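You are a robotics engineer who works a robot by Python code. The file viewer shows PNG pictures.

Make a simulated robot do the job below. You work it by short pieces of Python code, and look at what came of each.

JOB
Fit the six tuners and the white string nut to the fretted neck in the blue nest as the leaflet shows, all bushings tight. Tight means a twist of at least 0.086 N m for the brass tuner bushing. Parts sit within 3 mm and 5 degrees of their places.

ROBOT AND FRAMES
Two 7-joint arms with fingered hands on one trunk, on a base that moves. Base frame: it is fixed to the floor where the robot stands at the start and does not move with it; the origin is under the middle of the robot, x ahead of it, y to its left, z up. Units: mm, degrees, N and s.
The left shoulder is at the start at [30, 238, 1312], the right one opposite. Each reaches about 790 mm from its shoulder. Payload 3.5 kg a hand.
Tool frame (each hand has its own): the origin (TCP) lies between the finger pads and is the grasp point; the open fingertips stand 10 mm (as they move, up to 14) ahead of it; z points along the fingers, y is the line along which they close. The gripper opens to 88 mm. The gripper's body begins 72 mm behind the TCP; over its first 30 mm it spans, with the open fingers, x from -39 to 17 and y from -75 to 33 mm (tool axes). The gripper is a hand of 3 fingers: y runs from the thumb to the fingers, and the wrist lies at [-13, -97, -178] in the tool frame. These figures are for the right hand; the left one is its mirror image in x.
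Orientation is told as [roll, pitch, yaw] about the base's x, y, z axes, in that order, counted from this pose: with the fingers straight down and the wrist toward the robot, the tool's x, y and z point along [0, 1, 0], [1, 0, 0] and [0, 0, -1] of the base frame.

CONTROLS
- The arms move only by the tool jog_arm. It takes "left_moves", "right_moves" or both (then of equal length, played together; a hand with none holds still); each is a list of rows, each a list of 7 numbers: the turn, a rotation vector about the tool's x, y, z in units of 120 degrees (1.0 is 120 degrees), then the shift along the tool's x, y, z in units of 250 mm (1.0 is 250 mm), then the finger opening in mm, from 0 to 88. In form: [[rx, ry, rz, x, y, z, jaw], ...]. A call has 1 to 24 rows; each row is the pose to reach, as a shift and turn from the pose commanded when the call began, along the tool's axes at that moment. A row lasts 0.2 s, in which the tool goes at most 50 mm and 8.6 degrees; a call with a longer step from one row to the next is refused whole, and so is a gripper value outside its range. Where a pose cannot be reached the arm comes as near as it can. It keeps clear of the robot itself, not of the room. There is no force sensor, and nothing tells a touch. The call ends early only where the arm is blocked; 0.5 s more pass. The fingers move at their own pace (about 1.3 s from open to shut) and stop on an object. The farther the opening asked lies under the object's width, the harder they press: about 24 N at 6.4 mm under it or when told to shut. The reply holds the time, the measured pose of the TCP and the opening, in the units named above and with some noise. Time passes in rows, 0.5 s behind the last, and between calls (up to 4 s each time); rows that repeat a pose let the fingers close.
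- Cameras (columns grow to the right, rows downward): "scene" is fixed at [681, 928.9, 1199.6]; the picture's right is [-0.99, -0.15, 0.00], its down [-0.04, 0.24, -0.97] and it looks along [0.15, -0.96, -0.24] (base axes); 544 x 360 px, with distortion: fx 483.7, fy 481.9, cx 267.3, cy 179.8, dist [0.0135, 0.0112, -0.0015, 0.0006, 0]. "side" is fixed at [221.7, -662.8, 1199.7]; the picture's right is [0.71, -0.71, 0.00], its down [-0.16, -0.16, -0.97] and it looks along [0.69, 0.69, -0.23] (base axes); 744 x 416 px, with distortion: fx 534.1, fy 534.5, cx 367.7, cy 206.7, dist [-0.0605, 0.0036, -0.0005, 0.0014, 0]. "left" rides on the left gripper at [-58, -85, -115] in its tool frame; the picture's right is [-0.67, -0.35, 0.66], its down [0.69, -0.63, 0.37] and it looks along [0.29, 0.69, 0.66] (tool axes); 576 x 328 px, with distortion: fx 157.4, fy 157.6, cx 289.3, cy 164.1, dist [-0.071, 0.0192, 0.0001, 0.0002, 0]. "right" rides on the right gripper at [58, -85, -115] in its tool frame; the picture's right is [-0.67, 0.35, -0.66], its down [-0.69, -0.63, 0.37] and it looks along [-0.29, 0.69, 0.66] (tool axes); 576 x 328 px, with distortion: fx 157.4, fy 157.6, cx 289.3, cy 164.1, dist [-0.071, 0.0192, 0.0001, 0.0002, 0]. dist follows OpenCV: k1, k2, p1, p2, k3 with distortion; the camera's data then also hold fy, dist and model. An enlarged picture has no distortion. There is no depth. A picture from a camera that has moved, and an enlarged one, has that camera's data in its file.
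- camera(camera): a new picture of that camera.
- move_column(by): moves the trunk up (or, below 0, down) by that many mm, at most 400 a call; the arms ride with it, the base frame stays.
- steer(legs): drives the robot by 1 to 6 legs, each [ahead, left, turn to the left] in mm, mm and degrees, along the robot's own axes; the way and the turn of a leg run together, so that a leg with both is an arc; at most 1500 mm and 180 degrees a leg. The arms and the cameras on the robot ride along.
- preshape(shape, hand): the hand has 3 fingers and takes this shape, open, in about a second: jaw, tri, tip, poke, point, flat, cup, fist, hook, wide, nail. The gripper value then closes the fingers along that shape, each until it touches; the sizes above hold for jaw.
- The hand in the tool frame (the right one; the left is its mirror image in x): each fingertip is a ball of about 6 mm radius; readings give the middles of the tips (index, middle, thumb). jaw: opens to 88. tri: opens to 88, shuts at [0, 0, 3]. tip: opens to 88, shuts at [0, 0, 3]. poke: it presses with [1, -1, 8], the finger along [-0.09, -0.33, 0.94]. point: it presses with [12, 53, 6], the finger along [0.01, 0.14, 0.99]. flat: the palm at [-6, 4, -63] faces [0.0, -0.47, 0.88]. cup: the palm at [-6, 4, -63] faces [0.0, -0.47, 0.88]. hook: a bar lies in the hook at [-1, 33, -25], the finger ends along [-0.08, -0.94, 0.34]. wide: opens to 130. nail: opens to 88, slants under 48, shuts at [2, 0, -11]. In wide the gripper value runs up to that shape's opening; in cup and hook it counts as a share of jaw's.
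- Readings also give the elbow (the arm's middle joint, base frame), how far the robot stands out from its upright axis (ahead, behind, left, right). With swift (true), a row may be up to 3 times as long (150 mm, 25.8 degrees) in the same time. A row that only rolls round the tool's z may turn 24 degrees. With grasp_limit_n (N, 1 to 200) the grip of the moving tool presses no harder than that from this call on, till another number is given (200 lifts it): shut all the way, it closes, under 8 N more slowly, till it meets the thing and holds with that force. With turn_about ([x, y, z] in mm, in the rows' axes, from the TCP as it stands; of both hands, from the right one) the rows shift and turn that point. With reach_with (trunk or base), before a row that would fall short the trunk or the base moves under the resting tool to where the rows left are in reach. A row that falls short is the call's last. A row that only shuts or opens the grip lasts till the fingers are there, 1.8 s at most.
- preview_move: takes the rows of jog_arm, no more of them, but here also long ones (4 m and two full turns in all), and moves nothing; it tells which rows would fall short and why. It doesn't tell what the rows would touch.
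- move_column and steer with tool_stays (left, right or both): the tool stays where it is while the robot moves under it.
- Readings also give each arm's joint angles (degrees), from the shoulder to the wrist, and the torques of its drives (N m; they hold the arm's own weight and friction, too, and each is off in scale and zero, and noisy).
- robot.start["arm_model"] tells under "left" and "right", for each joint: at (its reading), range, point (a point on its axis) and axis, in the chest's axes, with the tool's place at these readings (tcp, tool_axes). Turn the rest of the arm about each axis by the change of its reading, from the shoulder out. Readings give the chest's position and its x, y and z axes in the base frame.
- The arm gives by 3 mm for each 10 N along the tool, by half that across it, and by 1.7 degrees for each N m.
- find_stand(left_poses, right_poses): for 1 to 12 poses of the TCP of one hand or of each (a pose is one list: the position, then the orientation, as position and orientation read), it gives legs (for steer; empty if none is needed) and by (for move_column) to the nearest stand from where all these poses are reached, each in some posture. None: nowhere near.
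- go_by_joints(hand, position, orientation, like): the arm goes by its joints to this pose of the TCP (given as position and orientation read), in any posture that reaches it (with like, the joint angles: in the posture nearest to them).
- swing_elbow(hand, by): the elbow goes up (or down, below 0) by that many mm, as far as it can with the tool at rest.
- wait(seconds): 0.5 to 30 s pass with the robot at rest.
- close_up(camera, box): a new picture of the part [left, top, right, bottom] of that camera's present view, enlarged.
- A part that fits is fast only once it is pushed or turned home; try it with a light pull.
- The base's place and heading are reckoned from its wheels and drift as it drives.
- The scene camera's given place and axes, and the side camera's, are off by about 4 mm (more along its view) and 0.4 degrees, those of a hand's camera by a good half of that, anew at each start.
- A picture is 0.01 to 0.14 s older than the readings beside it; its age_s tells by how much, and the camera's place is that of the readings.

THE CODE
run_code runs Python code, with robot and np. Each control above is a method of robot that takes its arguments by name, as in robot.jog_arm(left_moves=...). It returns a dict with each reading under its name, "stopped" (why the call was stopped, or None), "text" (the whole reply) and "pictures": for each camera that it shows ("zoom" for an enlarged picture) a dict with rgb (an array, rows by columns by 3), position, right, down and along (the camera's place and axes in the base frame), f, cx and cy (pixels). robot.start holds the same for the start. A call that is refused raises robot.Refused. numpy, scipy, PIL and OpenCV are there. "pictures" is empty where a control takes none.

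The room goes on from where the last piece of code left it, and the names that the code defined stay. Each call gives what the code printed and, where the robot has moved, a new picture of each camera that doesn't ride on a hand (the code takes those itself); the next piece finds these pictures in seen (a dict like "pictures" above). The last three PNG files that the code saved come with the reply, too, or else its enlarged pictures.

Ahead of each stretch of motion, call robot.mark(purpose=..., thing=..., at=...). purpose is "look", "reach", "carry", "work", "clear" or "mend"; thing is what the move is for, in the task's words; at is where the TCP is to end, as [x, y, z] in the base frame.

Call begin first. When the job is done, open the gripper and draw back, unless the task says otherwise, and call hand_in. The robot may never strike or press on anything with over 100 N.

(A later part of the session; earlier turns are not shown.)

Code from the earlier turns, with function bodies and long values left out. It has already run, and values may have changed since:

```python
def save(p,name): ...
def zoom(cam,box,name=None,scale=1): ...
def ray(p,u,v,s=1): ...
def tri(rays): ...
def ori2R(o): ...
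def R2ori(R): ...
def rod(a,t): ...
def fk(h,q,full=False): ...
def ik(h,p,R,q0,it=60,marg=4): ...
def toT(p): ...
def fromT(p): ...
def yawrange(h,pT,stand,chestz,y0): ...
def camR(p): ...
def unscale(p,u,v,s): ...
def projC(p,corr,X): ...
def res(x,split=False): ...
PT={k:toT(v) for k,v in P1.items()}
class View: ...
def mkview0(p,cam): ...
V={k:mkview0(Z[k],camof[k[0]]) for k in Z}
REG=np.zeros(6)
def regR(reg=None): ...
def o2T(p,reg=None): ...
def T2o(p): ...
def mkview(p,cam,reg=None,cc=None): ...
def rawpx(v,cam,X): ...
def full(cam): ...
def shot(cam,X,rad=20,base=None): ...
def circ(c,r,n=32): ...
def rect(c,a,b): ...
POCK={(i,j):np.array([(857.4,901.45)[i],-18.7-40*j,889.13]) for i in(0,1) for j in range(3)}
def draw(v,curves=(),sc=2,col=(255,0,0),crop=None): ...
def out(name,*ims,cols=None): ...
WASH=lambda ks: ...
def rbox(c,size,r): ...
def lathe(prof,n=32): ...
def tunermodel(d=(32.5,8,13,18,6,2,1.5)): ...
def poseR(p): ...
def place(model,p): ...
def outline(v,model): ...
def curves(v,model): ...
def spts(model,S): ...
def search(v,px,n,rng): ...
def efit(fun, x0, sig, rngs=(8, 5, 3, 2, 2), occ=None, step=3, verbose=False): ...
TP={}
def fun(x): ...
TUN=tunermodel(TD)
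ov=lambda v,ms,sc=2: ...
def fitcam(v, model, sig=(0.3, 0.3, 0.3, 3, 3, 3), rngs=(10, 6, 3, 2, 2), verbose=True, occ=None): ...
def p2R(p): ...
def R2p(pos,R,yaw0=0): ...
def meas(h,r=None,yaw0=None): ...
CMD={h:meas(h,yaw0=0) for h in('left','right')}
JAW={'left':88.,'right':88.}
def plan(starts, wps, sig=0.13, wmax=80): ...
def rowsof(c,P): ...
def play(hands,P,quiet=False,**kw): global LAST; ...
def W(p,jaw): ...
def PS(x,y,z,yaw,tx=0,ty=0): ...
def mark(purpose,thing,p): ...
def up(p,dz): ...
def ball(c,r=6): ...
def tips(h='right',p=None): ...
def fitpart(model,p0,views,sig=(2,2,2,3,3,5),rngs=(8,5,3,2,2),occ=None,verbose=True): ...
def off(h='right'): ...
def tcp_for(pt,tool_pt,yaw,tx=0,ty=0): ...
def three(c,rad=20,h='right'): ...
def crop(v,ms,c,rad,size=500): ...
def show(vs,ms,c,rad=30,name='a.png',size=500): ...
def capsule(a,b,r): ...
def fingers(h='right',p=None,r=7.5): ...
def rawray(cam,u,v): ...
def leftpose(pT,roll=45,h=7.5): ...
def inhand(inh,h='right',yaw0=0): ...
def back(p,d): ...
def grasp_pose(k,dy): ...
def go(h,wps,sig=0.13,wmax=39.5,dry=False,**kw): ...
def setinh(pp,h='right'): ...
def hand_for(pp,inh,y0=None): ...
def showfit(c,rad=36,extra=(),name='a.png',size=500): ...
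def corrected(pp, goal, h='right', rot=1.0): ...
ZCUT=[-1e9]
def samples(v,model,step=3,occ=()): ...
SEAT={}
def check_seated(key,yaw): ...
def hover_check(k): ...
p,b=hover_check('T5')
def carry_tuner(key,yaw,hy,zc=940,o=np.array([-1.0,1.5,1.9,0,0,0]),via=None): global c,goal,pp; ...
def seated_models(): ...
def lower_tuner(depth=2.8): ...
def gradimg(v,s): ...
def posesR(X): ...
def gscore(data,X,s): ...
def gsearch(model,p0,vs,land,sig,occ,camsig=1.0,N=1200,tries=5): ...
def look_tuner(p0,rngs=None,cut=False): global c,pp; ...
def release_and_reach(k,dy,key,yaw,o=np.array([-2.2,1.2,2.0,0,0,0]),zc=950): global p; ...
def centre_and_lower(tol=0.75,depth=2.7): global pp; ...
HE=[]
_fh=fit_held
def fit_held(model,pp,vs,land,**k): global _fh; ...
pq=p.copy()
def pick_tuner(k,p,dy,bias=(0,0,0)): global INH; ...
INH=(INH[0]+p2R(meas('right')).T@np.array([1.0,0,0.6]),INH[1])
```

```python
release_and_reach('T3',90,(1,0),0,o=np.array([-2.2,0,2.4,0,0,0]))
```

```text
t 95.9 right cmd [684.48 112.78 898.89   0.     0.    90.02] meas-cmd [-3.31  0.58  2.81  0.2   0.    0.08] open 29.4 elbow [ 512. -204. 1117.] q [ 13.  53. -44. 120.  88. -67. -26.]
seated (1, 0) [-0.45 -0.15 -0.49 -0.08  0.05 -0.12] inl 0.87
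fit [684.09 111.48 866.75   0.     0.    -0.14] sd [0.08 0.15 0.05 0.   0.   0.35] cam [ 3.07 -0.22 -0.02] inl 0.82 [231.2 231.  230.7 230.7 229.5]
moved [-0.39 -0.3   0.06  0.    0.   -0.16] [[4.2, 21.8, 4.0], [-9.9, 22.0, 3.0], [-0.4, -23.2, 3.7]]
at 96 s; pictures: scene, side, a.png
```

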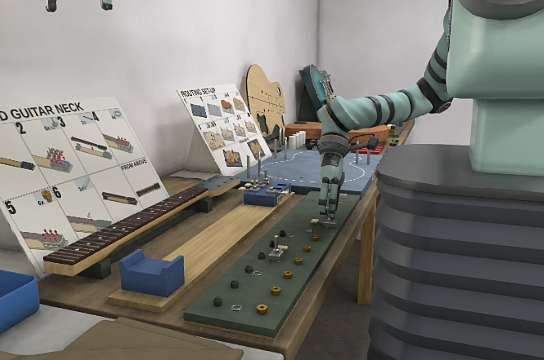

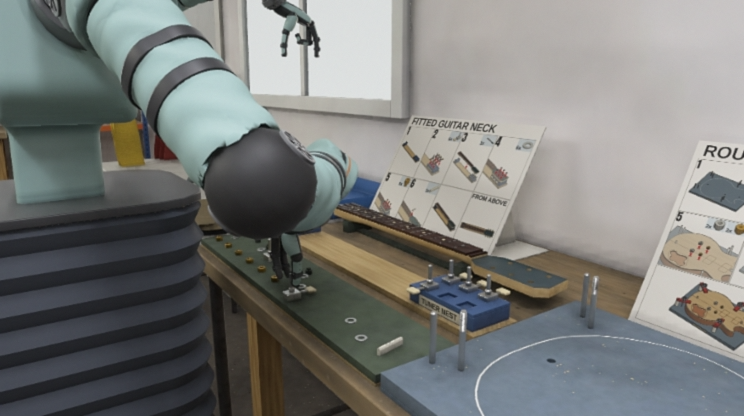

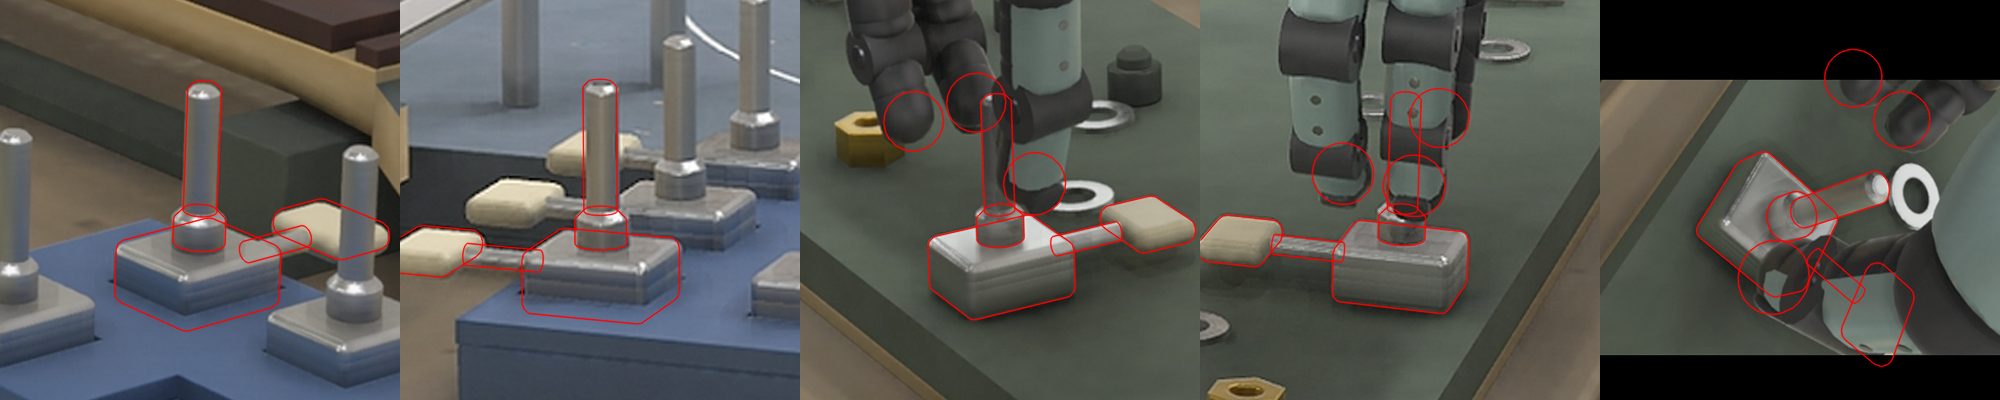

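```python
p1=pick_tuner('T3',p,90,bias=(1.0,0,0.4))
INH=(INH[0]+p2R(meas('right')).T@np.array([0.8,0,0.4]),INH[1])
goal=PS(*POCK[0,1][:2],889.3,-180); hg=hand_for(goal,INH,-90); o=np.array([-2.0,0.5,2.2,0,0,0]); print(hg)
c0=CMD['right'].copy(); a=up(c0,22); b=hg-o; b[2]=948; b[5]+=22
m=a*0.7+b*0.3; m[2]=945
w1=[(a,0,100),(m,0,170),(b,0,170)]; w2=[(up(hg-o,42),0,100),(up(hg-o,14),0,110),(up(hg-o,2.8),0,40)]
t=go('right',w1+w2,dry=True); print(t)
if t.startswith('every'):
    mark('carry','tuner',hg); go('right',w1,wmax=41); go('right',w2); look_tuner(inhand(INH,yaw0=-180))
```

```text
t 98.2 right cmd [686.2  111.91 876.94   0.     0.    89.78] meas-cmd [-1.7   0.58  2.36  0.1  -0.   -0.38] open 13.1 elbow [ 506. -195. 1115.] q [ 12.  51. -45. 117.  86. -65. -29.]
[[5.4, 10.9, 3.2], [-9.7, 11.9, 3.9], [0.2, -16.3, 2.6]]
fit [684.04 110.59 866.95  -0.13   0.53   1.16] sd [0.11 0.24 0.11 0.45 0.21 0.44] cam [ 1.14  0.06 -0.31] inl 0.83 [118.3 118.3 118.2 117.9 117.9]
in hand [ 0.44 -1.92 12.35]
[857.86 -60.58 901.25  -0.22   0.54 -91.76]
every row is in reach
right fingertips at the last pose, as now bent (base frame): [[835.0, -233.0, 900.0], [820.0, -231.0, 900.0], [836.0, -205.0, 901.0]]
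t 103.9 right cmd [859.86 -61.08 948.    -0.22   0.54 -69.76] meas-cmd [-2.2   0.73  2.7   0.08 -0.16 -0.14] open 12.0 elbow [ 546.  -11. 1028.] q [  17.    8.   -2.  102.   21. -133.  113.]
t 105.9 right cmd [859.86 -61.08 901.85  -0.22   0.54 -91.76] meas-cmd [-2.47 -0.54  2.15 -0.07 -0.03  0.16] open 12.0 elbow [ 565.   22. 1027.] q [  21.    1.    4.   87.   11. -133.  132.]
fit [ 856.1   -58.26  891.17    0.52    1.78 -179.56] sd [0.1  0.18 0.12 0.48 0.27 0.32] cam [-1.39 -0.12 -0.38] inl 0.81 [160.8 160.7 160.7 160.6 160.2]
err [-1.35  0.44  1.87  0.52  1.78  0.44] [[5.4, 10.9, 3.2], [-8.3, 12.0, 3.6], [-0.9, -15.6, 3.6]]
at 106 s; pictures: scene, side, a.png
```

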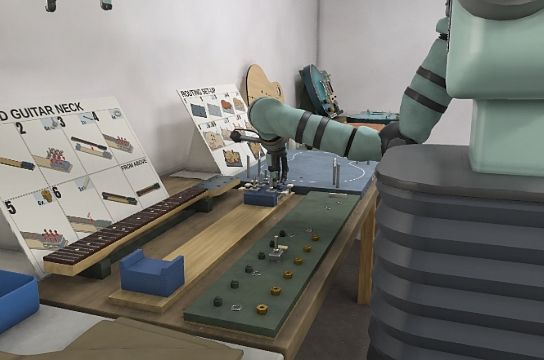

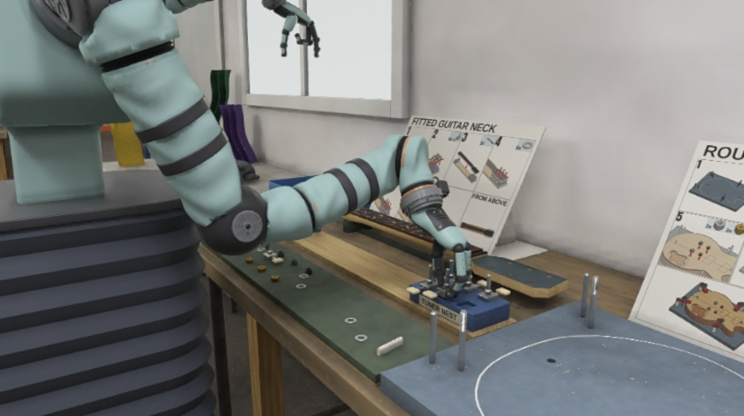

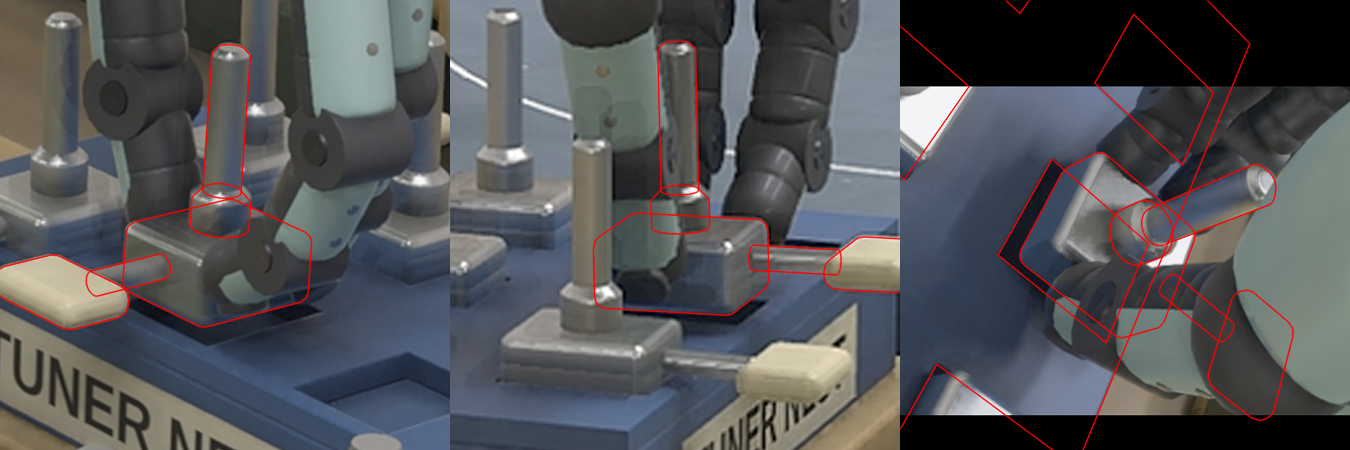

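```python
centre_and_lower()
```

```text
fit [ 857.49  -58.04  890.45   -0.04    0.25 -180.14] sd [0.09 0.17 0.11 0.44 0.25 0.33] cam [-2.73 -1.06 -2.39] inl 0.80 [155.2 154.9 154.9 154.7 154.4]
err [ 0.04  0.66  1.15 -0.04  0.25 -0.14] [[5.4, 10.9, 3.2], [-8.3, 12.0, 3.6], [-0.9, -15.6, 3.6]]
t 108.0 right cmd [860.87 -61.98 897.36  -0.69  -1.07 -92.05] meas-cmd [-1.86  0.97  1.34  0.15 -0.02  0.05] open 12.0 elbow [ 563.   26. 1032.] q [  20.    2.    3.   87.   10. -131.  133.]
fit [ 857.35  -58.82  886.16   -2.33    1.92 -180.43] sd [0.22 0.42 0.22 0.64 0.43 0.75] cam [-0.98 -1.52 -0.08] inl 0.69 [100.8 100.7 100.6 100.6 100.3]
err [-0.1  -0.12 -3.14 -2.33  1.92 -0.43] [[5.4, 10.9, 3.2], [-8.3, 12.0, 3.6], [-0.9, -15.6, 3.6]]
at 108 s; pictures: scene, side, a.png
```

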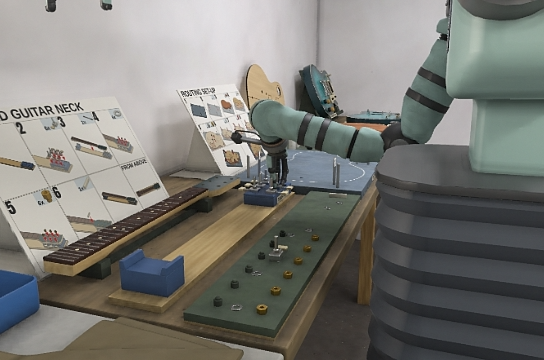

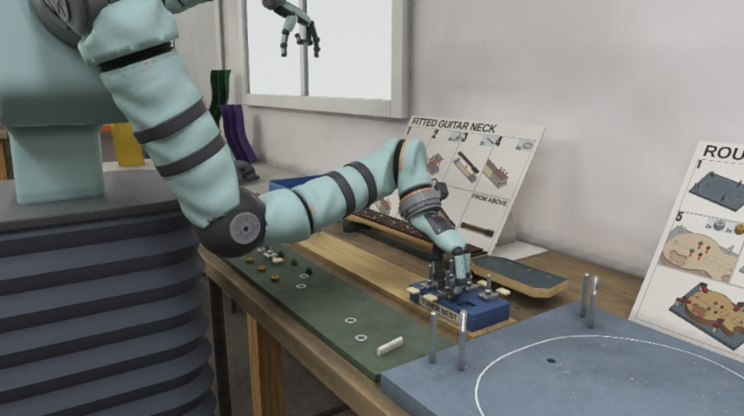

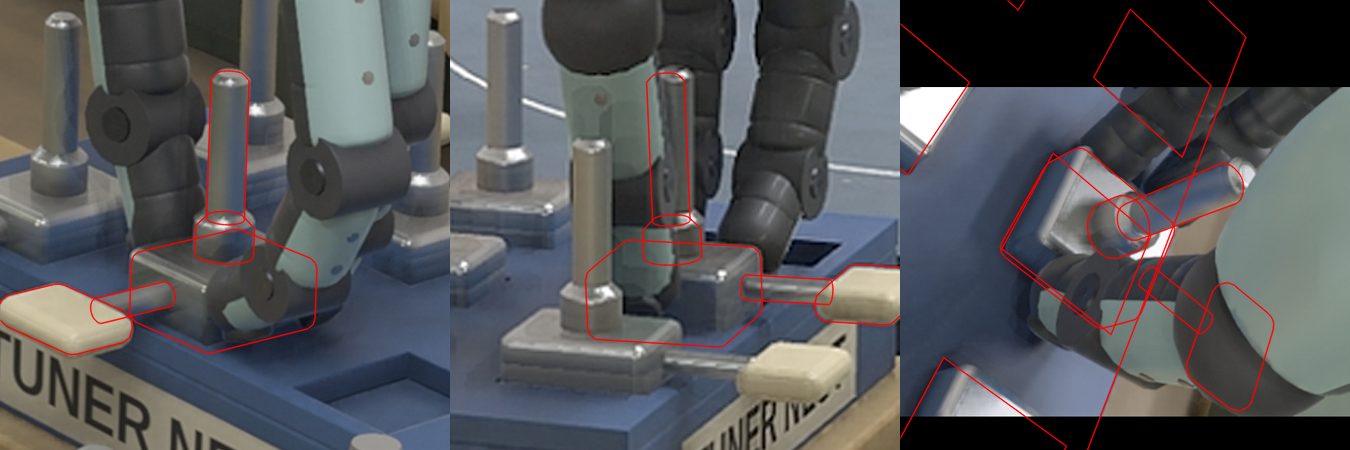

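```python
o=np.array([-1.6,0.3,2.6,0,0,0])
g=PS(725.8,338.3,879.4,0)
a=CMD['right'].copy(); a[2]=946; a[3:5]=0; a[5]+=3; b=g-o; b[2]=935; m=(a+b)/2; m[2]=955
wps=[(up(CMD['right'],14),26,70),(a,26,130),(m,12,200),(b,6,200),(up(g-o,18),6,90)]
t=go('right',wps+[(g-o,6,50)],dry=True); print(t)
if t.startswith('every'):
    mark('clear','tuner',up(meas('right'),50))
    r=play(['right'],np.array([W(CMD['right'],26)]),quiet=True)
    mark('reach','tuner',g); r=go('right',wps)
    a=check_seated((0,1),180); p,b=hover_check('T2'); out('a.png',*(a+b),cols=5)
```

```text
every row is in reach
right fingertips at the last pose, as now bent (base frame): [[791.0, 198.0, 876.0], [789.0, 184.0, 877.0], [764.0, 198.0, 877.0]]
t 113.3 right cmd [727.4 338.  894.8   0.    0.    0. ] meas-cmd [-2.32  0.68  4.3   0.    0.   -0.2 ] open 4.6 elbow [ 550.   55. 1028.] q [  22.    1.  -65.  100.   22. -116.  108.]
seated (0, 1) [ 0.22  0.36 -0.57  0.08 -0.14  0.2 ] inl 0.78
fit [734.73 307.89 866.79  -0.    -0.   -89.63] sd [0.07 0.16 0.07 0.   0.   0.3 ] cam [ 0.63 -1.1   1.08] inl 0.77 [152.  151.9 151.8 151.7 151.7]
moved [-0.06  0.07  0.02 -0.   -0.   -0.23] [[5.4, 9.1, 3.2], [-8.6, 9.3, 4.0], [-0.2, -9.7, 2.3]]
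at 113 s; pictures: scene, side, a.png
```

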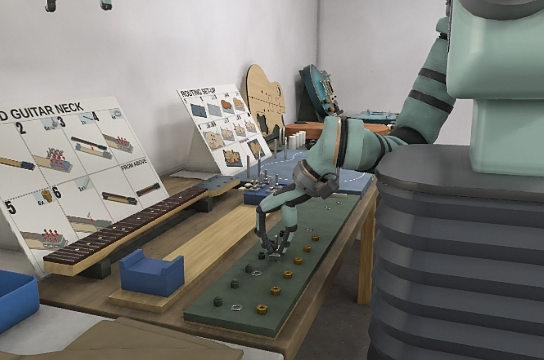

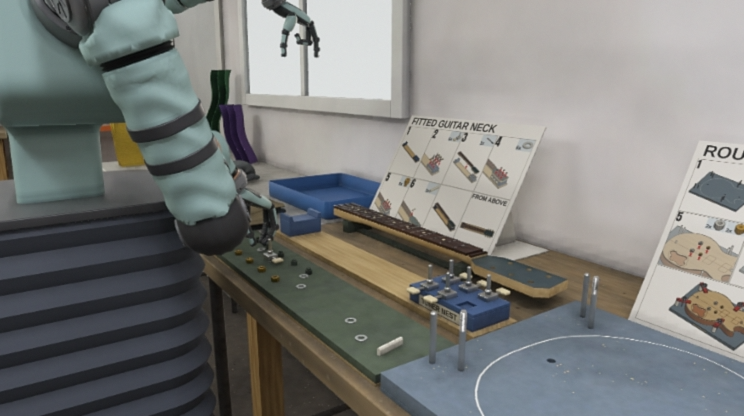

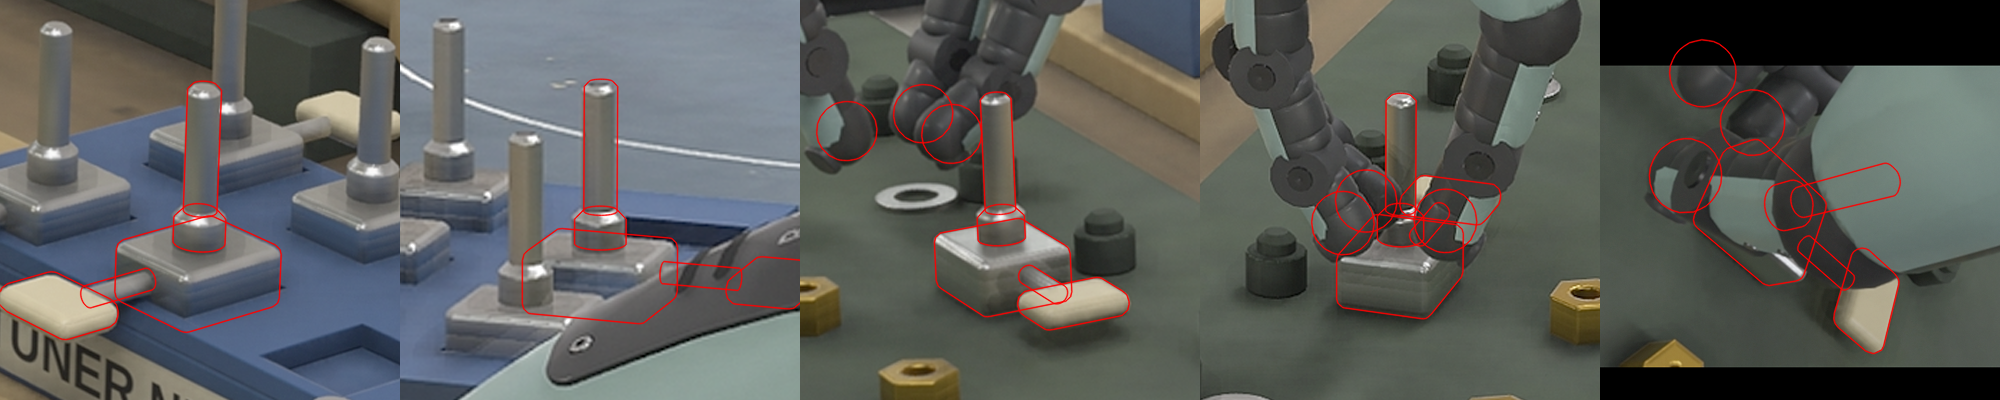

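```python
c0=CMD['right'].copy(); c1=c0+[0.5,0,-18,0,0,0]; c2=c1+[0,-29,0,0,0,0]
mark('work','tuner',[726,310,879])
r=go('right',[(c1,6,60),(c2,6,28),(c2+[2,4,16,0,0,0],10,60)])
c=np.array([735,284,886.]); vs=three(c,32); ZCUT[0]=-1e9
p=fit_held(TUN,PS(735,284,866.7,-90),vs[:2],[],sig=(4,3,0.1,0,0,12)); showfit(c,50,extra=[tips()])
```

```text
t 115.7 right cmd [729.9 313.  892.8   0.    0.    0. ] meas-cmd [-0.3  1.4  3.1  0.   0.  -0.2] open 8.3 elbow [ 549.   28. 1026.] q [  21.    6.  -65.  104.   23. -115.  107.]
fit [735.3  288.04 866.77  -0.     0.   -94.25] sd [0.09 0.19 0.07 0.   0.   0.36] cam [-0.03 -0.02  0.04] inl 0.76 [92.2 92.2 92.1 92.  92. ]
at 116 s; pictures: scene, side, a.png
```

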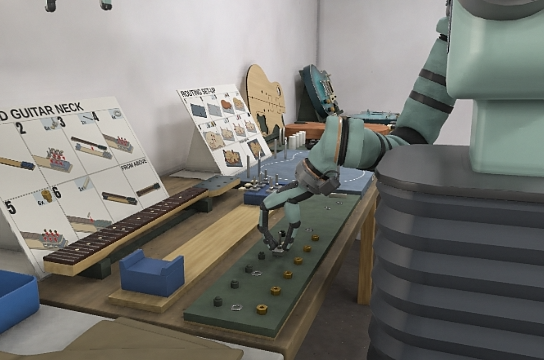

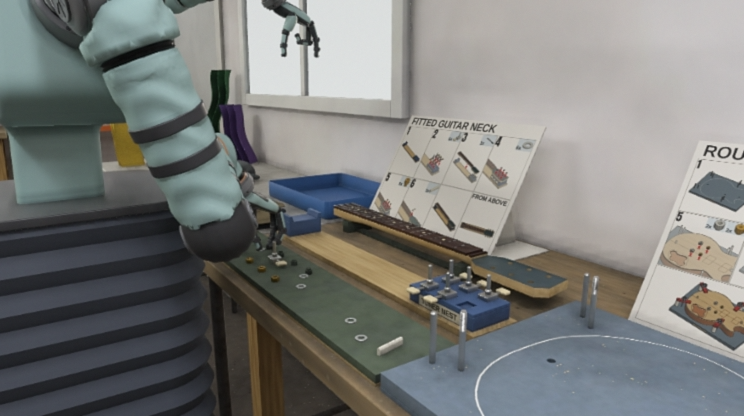

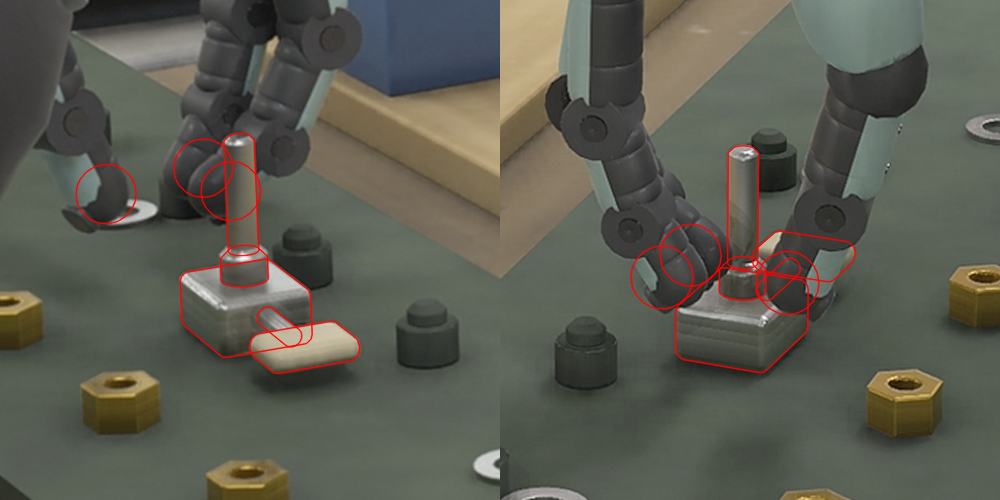

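```python
TP['T2']=p.copy()
g=tcp_for(p[:3]+[0,0,9.8],[-2.2,-1.0,2.8],p[5]+90); o=np.array([-2.0,1.0,2.2,0,0,0])
mark('reach','tuner',g)
a=up(g-o,18); a[1]=CMD['right'][1]
r=go('right',[(a,33,30,0.6),(up(g-o,17),33,50)])
p,b=hover_check('T2'); out('a.png',*b)
```

```text
t 117.5 right cmd [738.46 289.16 894.17   0.     0.    -4.25] meas-cmd [-1.42  0.1   3.63 -0.01 -0.2   0.05] open 29.2 elbow [ 543.   20. 1023.] q [  18.    7.  -62.  106.   22. -116.  108.]
fit [735.27 287.98 866.79  -0.    -0.   -94.3 ] sd [0.07 0.15 0.06 0.   0.   0.26] cam [ 1.11 -0.62 -0.12] inl 0.74 [215.7 215.6 214.8 214.7 214.5]
moved [-0.03 -0.05  0.02  0.   -0.   -0.05] [[5.4, 21.7, 3.9], [-8.9, 22.4, 4.5], [-1.0, -23.2, 2.8]]
at 118 s; pictures: scene, side, a.png
```

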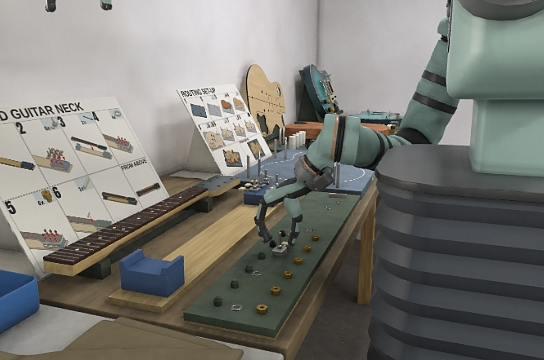

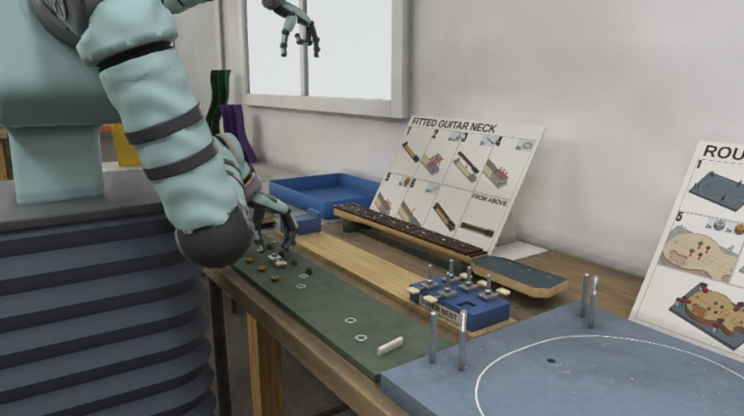

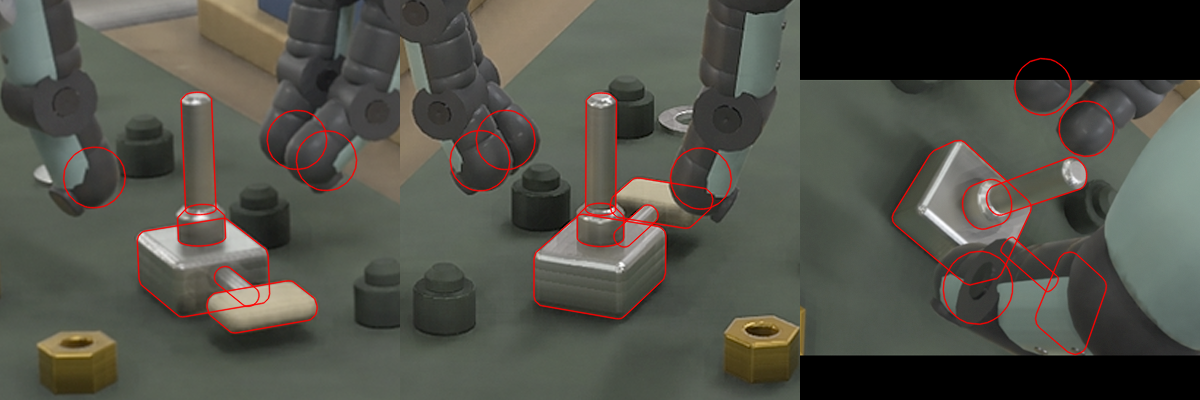

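```python
p1=pick_tuner('T2',p,90,bias=(0.8,0,0.5))
INH=(INH[0]+p2R(meas('right')).T@np.array([0.8,0,0.5]),INH[1])
pp=carry_tuner((0,2),-180,-90,o=np.array([-2.6,0.8,1.3,0,0,0]))
```

```text
t 119.9 right cmd [738.65 290.   876.26   0.     0.    -4.35] meas-cmd [-2.49  1.12  3.14 -0.11 -0.09 -0.25] open 15.4 elbow [ 546.   19. 1020.] q [  19.    8.  -64.  103.   21. -113.  109.]
[[4.9, 12.9, 2.7], [-9.7, 12.8, 2.4], [-0.2, -13.2, 2.4]]
fit [734.24 288.51 866.96   0.58   0.45 -94.67] sd [0.18 0.26 0.11 0.3  0.34 0.4 ] cam [ 1.58 -1.67  0.74] inl 0.73 [108.1 107.6 106.8 106.7 106.5]
in hand [-2.73 -1.73 12.44]
t 124.2 right cmd [ 862.86 -100.3   902.72   -0.6     0.65  -89.93] meas-cmd [-1.94  0.14  1.98 -0.11 -0.05  0.13] open 14.7 elbow [ 565.  -14. 1035.] q [  20.    9.    2.   87.   18. -132.  131.]
fit [ 858.16  -98.81  892.96    0.04   -2.24 -180.99] sd [0.09 0.25 0.11 0.58 0.25 0.34] cam [-1.31 -0.43 -0.38] inl 0.77 [151.  150.8 150.7 150.4 150.1]
err [ 0.71 -0.11  3.66  0.04 -2.24 -0.99] [[4.9, 12.9, 2.7], [-8.8, 13.2, 3.9], [1.7, -15.2, 2.0]]
at 124 s; pictures: scene, side, a.png
```

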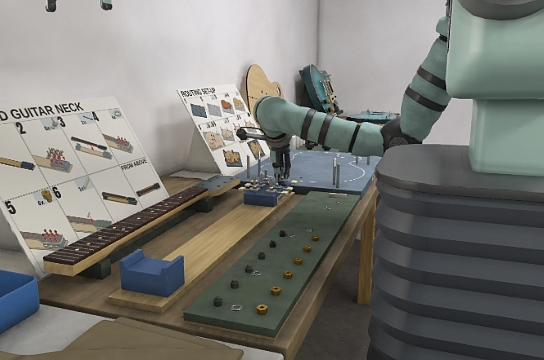

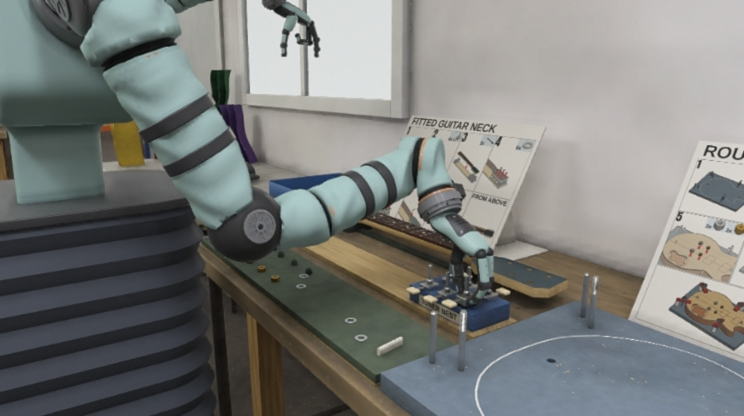

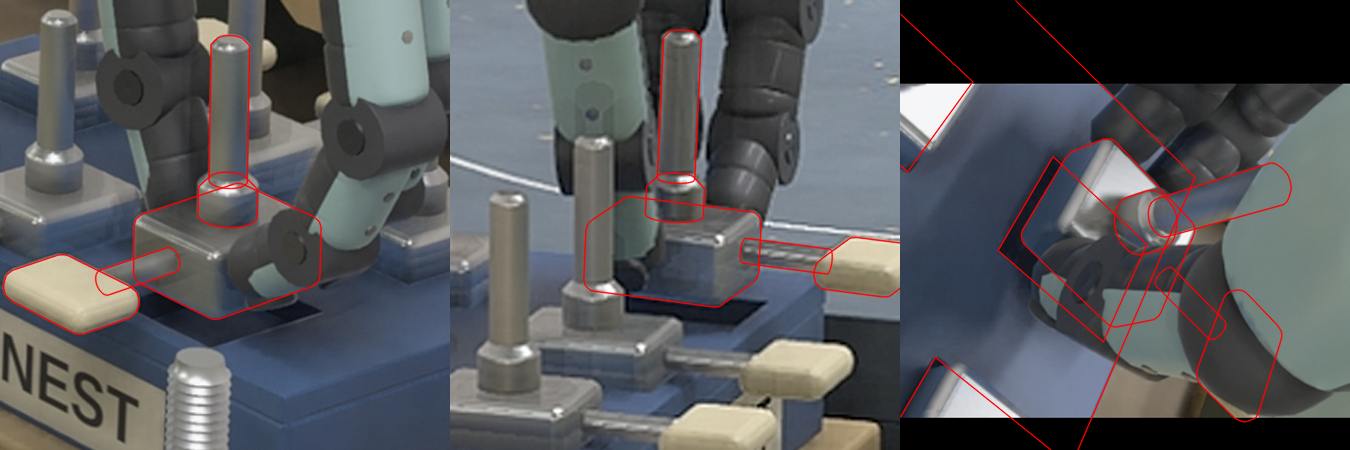

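```python
centre_and_lower()
```

```text
fit [ 856.97  -98.75  890.     -0.11   -0.66 -179.29] sd [0.09 0.2  0.11 0.47 0.25 0.3 ] cam [-1.52  0.97 -0.39] inl 0.76 [149.2 149.1 149.1 148.9 147.3]
err [-0.48 -0.05  0.7  -0.11 -0.66  0.71] [[4.9, 12.9, 2.7], [-8.8, 13.2, 3.9], [0.3, -15.1, 2.8]]
t 126.0 right cmd [ 862.88 -100.11  896.59   -0.64    2.66  -89.6 ] meas-cmd [-2.14 -0.19  5.01  0.33 -0.16 -0.1 ] open 13.5 elbow [ 569.  -15. 1036.] q [  21.    9.    3.   84.   19. -132.  130.]
fit [ 856.54  -98.65  888.58    0.39    3.09 -179.06] sd [0.22 0.37 0.31 0.64 0.54 0.51] cam [-0.91  0.65 -0.89] inl 0.75 [103.5 103.3 103.2 103.2 102.9]
err [-0.91  0.05 -0.72  0.39  3.09  0.94] [[4.9, 12.9, 2.7], [-8.8, 13.2, 3.9], [0.3, -15.1, 2.8]]
at 126 s; pictures: scene, side, a.png
```

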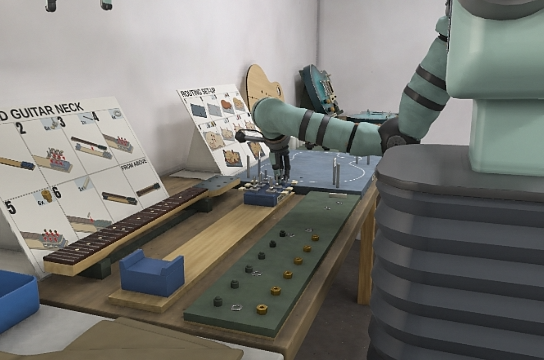

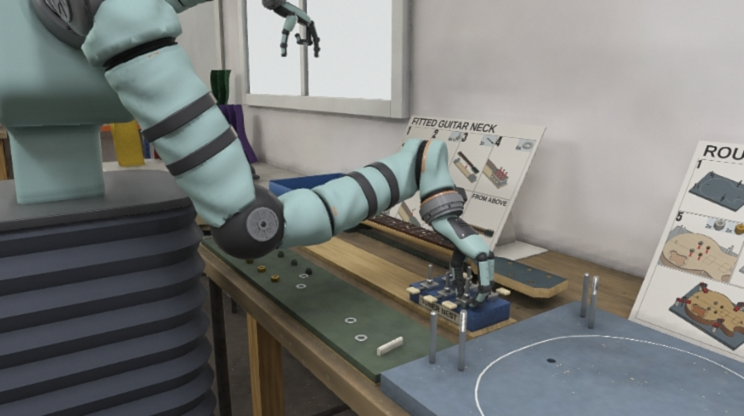

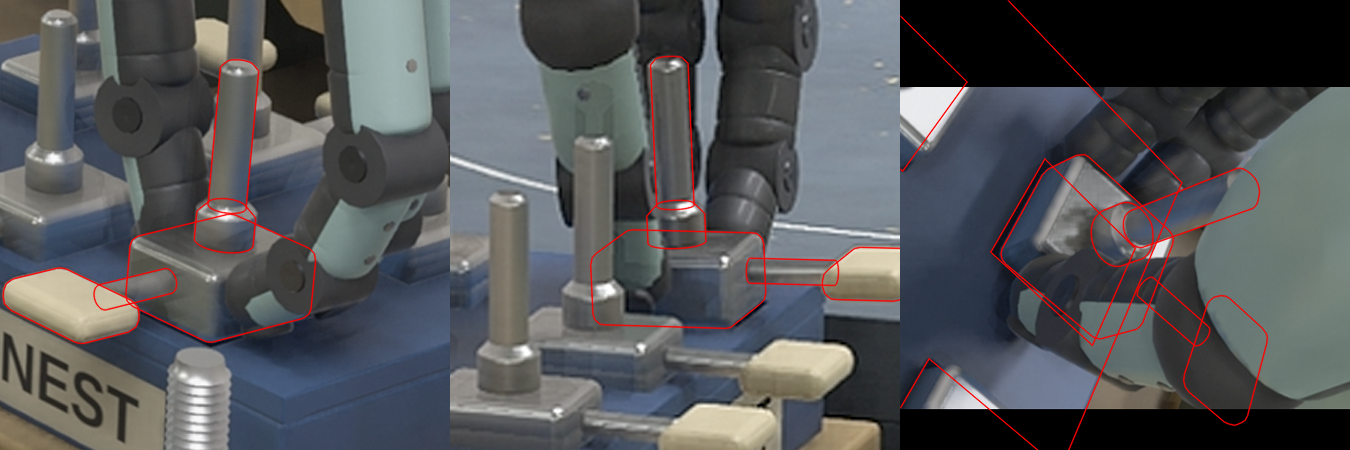

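```python
c1=CMD['right']+[1.1,0,1.7,0,0,-0.5]
c2=corrected(pp,goal+[0.25,0,-1.3,0,0,0],rot=0.75)
r=go('right',[(c1,0,8,0.3),(c2,0,8,0.4)])
pp=look_tuner(goal+[0,0,-2,0,1,0],cut=True)
```

```text
t 127.4 right cmd [ 863.69 -100.19  896.27   -0.93    0.35  -90.33] meas-cmd [-3.12  0.27  2.23  0.24 -0.04 -0.27] open 14.0 elbow [ 564.  -18. 1036.] q [  20.   10.    1.   86.   19. -132.  133.]
fit [ 857.75  -98.35  885.79   -2.17    2.05 -180.04] sd [0.23 0.32 0.27 0.59 0.53 0.57] cam [-1.48 -0.01 -0.1 ] inl 0.62 [86.4 85.8 85.7 85.3 85.1]
err [ 0.3   0.35 -3.51 -2.17  2.05 -0.04] [[5.7, 13.3, 3.4], [-8.8, 13.2, 3.9], [0.0, -14.1, 2.7]]
at 127 s; pictures: scene, side, a.png
```

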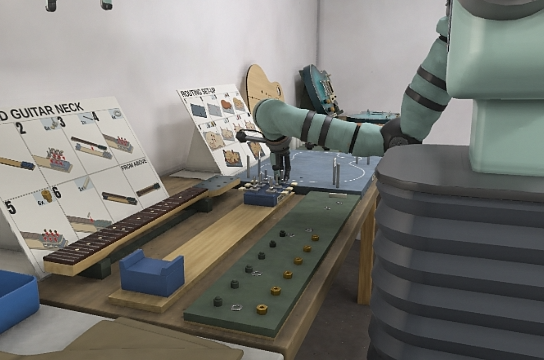

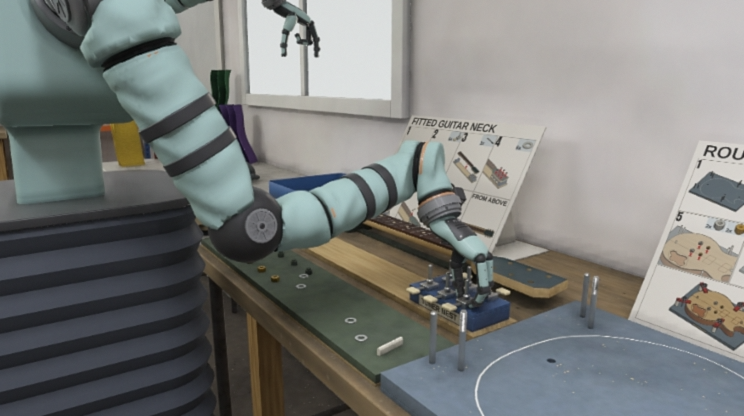

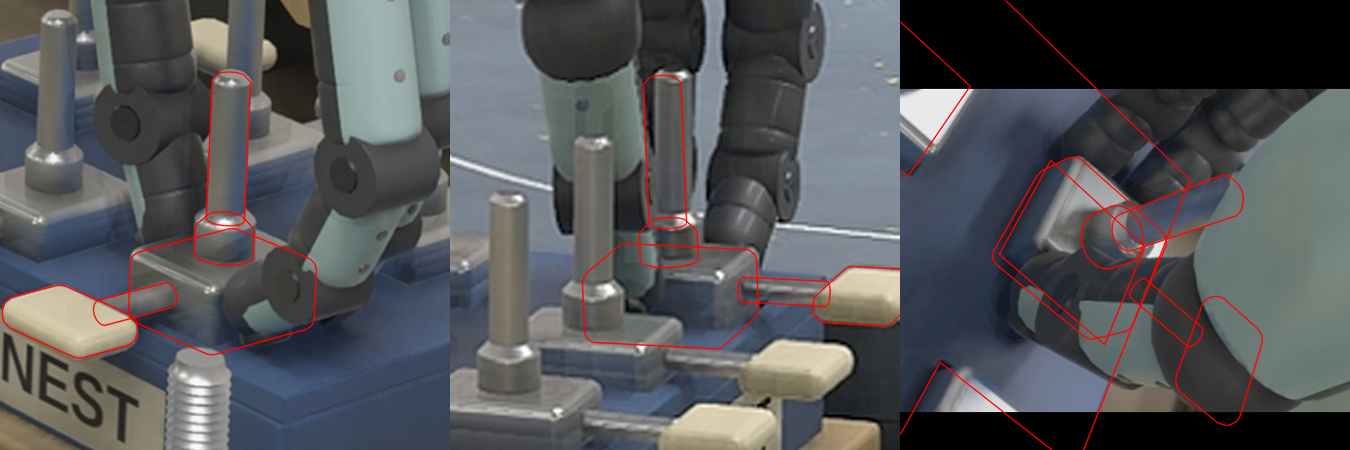

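```python
ZCUT[0]=-1e9
print('leaflet foot',V['c5'].onz(35,482,852,2.4), V['c5'].onz(140,415,852,2.4))
print('heel top',[V['c5'].onz(u,w,902.9,2.4) for u,w in[(308,320),(65,282)]],V['c5'].zat(309,351,PT['heelTopNear'],2.4))
a=tri([V['s5'].ray(123,135,1.8),V['c6'].ray(590,414,2.4)]); print('fb end near',a)
zt=a[0][2]; print('fb end far',V['s5'].onz(302,92,zt,1.8),V['c6'].onz(358,392,zt,2.4),'slot floor',V['s5'].zat(123,166,a[0],1.8))
b=tri([V['s5'].ray(176,164,1.8),V['c6'].ray(621,408,2.4)]); print('lip near',b,V['s5'].zat(176,186,b[0],1.8),[V['s5'].onz(u,w,b[0][2],1.8) for u,w in[(150,156),(328,115),(351,124)]])
print('rests',[V['c6'].onz(u,w,851,2.4) for u,w in[(615,756),(678,716)]],[V['c5'].onz(u,w,851,2.4) for u,w in[(546,467),(622,421)]])
print('cradle',[V['s6'].zat(u,w,q,1.8) for u,w,q in[(272,401,PT['R2'])]],[V['s6'].onz(u,w,897,1.8) for u,w in[(314,394),(563,353)]],[V['s6'].onz(u,w,908.9,1.8) for u,w in[(297,340),(577,296)]])
v=shot('side',[[1019,34,900],[1019,500,900]],30); out('a.png',draw(v,sc=1.5))
```

```text
leaflet foot [1074.36  489.38  852.  ] [1077.89  457.82  852.  ]
heel top [array([992.03, 500.95, 902.9 ]), array([1047.66,  501.97,  902.9 ])] [992.12 501.4  896.94]
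fb end near (array([998.32,  46.83, 902.74]), [np.float64(0.1771637342871754), np.float64(0.1771637342869841)])
fb end far [1041.53   47.23  902.74] [1041.18   47.5   902.74] slot floor [998.53  46.62 897.41]
lip near (array([998.77,  34.67, 900.77]), [np.float64(0.2516465051597355), np.float64(0.2516465051594836)]) [998.95  34.49 897.15] [array([998.79,  40.68, 900.77]), array([1040.28,   39.78,  900.77]), array([1039.84,   34.02,  900.77])]
rests [array([984.72,  68.1 , 851.  ]), array([984.68,  44.74, 851.  ])] [array([985.58, 448.26, 851.  ]), array([984.87, 425.3 , 851.  ])]
cradle [array([840.28, 436.7 , 896.75])] [array([849.63, 436.11, 897.  ]), array([909.24, 437.45, 897.  ])] [array([846.48, 436.81, 908.9 ]), array([913.25, 438.03, 908.9 ])]
at 127 s; pictures: a.png
```

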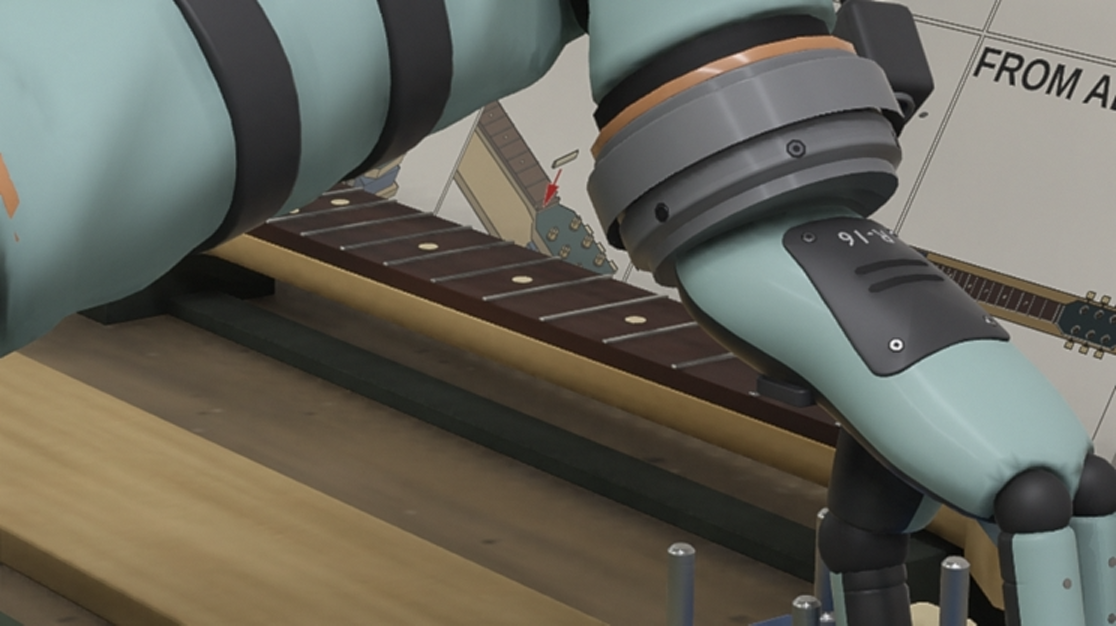

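```python
NECK0=PS(1019.65,-58.8,893.9,0)
def L(*pts): return ('l',np.array(pts,float))
holes=[('l',circ([x,y,0],5.15)) for x in(-22,22) for y in(-40,0,40)]
HEAD=holes+[L([-21.3,92.8,0],[-38,67,0],[-38,-60,0],[-20,-75,0],[20,-75,0],[38,-60,0],[38,67,0],[21.3,92.8,0])]
HEADLOW=[L([-21.3,92.8,-15],[-38,67,-15],[-38,-60,-15],[-20,-75,-15])]
def seg(a,b,n=12): return ('l',np.linspace(a,b,n))
FB=[seg([-21.5,105.8,9],[-28,560,9]),seg([21.5,105.8,9],[28,560,9]),L([-28,560,9],[28,560,9]),L([-21.5,105.8,9],[21.5,105.8,9]),seg([-21.5,105.8,3.1],[-28,560,3.1])]
NECK=HEAD+HEADLOW+FB
x=efit(lambda x:[(V[k],place(NECK,x)) for k in('s5','s6','c5','c6','l1','r1')],NECK0,[1,1,1,.2,.5,.2],(3,2,2),verbose=True); print(x); NECK0=x
out('b.png',ov(V['s5'],[place(NECK,x)],1.5))
gR=PS(1020.3,122,900.3,0); gL=PS(1020.3,368,900.3,0); oR=np.array([-2.0,0,2.2,0,0,0]); oL=np.array([-1,-1.3,3.5,0,0,0])
mark('clear','tuner',up(meas('right'),50))
r=play(['right'],np.array([W(CMD['right'],26)]),quiet=True)
r=go('right',[(up(CMD['right'],14),26,70),(up(CMD['right'],55),28,130)],quiet=True)
LAST=robot.preshape(shape='jaw',hand='left'); JAW['left']=88.
aR=up(gR-oR,62); aL=up(gL-oL,85)
def both(wps,sig=0.13,dry=False,**kw):
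    P=plan([W(CMD['left'],JAW['left']),W(CMD['right'],JAW['right'])],[([W(w[0],w[1]),W(w[2],w[3])],)+tuple(w[4:]) for w in wps],sig,39.5)
    if dry:
        idx=np.unique(np.linspace(0,len(P)-1,min(24,len(P))).round().astype(int)); return robot.preview_move(left_moves=rowsof(CMD['left'],P[idx,:7]),right_moves=rowsof(CMD['right'],P[idx,7:]))['text']
    return play(['left','right'],P,**kw)
wps=[(aL,70,aR,62,200),(up(gL-oL,24),70,up(gR-oR,24),62,100)]
t=both(wps+[(gL-oL,70,gR-oR,62,100)],dry=True); print(t)
if t.startswith('every'):
    mark('reach','fretted neck',gR); r=both(wps); print(r['left_fingertips'],r['right_fingertips'])
    v=[shot('side',[[880,-58,905]],62),shot('scene',[[880,-58,905]],62)]
    SEAT[(0,2)]=PS(*POCK[0,2][:2],885.3,180)
    for k in SEAT: SEAT[k][2]=884.8
    out('a.png',*[ov(a,[seated_models()],1.5) for a in v])
```

```text
n 2846 inl 0.90 sd [0.1  0.09 0.05 0.01 0.04 0.03]
[1019.53  -58.78  893.7     0.03    0.48   -0.05]
every row is in reach
left fingertips at the last pose, as now bent (base frame): [[1120.0, 155.0, 899.0], [1120.0, 170.0, 898.0], [1024.0, 179.0, 899.0]]
right fingertips at the last pose, as now bent (base frame): [[1047.0, -72.0, 897.0], [1045.0, -86.0, 898.0], [1006.0, -69.0, 899.0]]
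t 135.3 left cmd [1021.3  369.3  920.8    0.     0.     0. ] meas-cmd [-1.38 -0.3   2.9  -0.1  -0.1  -0.  ] open 70.3 elbow [ 716.  567. 1190.] q [ 62.  27. -72.  64.  53. -62.  81.]
t 135.3 right cmd [1022.3  122.   922.1    0.     0.     0. ] meas-cmd [-1.25 -0.43  2.   -0.1   0.   -0.2 ] open 59.7 elbow [ 672.  -28. 1116.] q [ 44.  20. -35.  66.  38. -73.  59.]
[[-5.5, 41.1, 3.7], [9.6, 41.1, 2.7], [0.3, -41.7, 1.6]] [[4.6, 36.5, 3.3], [-8.8, 36.3, 2.5], [0.1, -37.0, 1.6]]
at 135 s; pictures: scene, side, b.png
```

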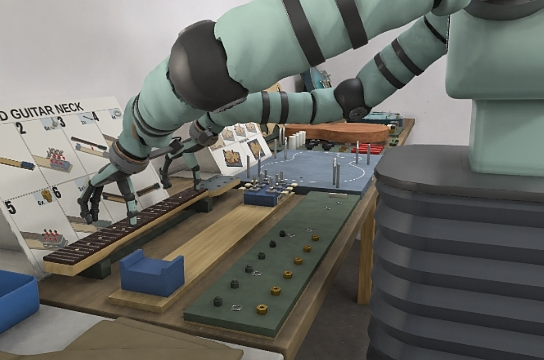

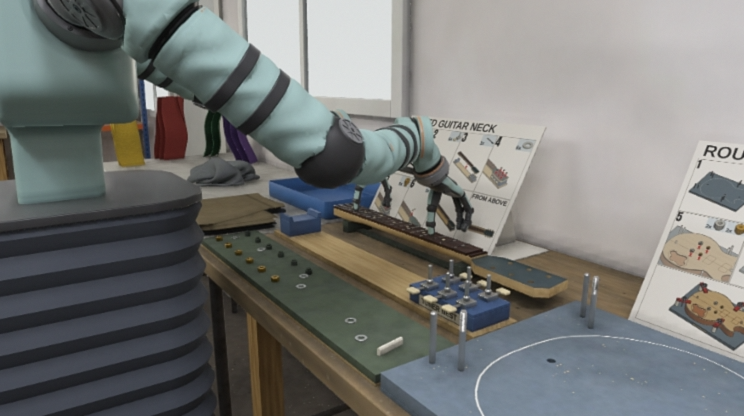

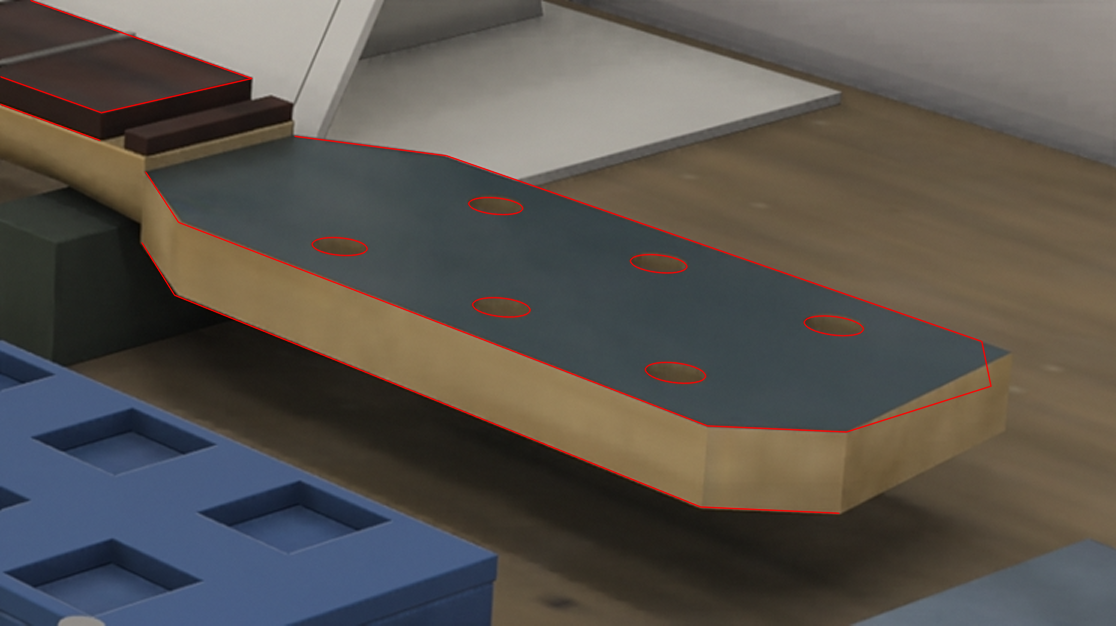

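```python
HEAD=holes+[L([-21.3,92.8,0],[-38,67,0],[-38,-60,0],[-20,-75,0],[37.5,-67.3,0],[38,67,0],[21.3,92.8,0])]
NECK=HEAD+HEADLOW+FB
out('a.png',*[crop(a,[seated_models()],np.array([880,-58,900]),85,750) for a in v])
cR=np.array([1020,122,908.]);cL=np.array([1020,368,908.])
vs=[shot('side',cR,45),shot('scene',cR,45),shot('right',cR,40),shot('side',cL,45),shot('scene',cL,45),shot('left',cL,40)]
out('b.png',*[crop(a,[place(NECK,NECK0),tips('left'),tips('right')],cR if i<3 else cL,60,450) for i,a in enumerate(vs)],cols=3)
```

```text
at 135 s; pictures: a.png, b.png
```

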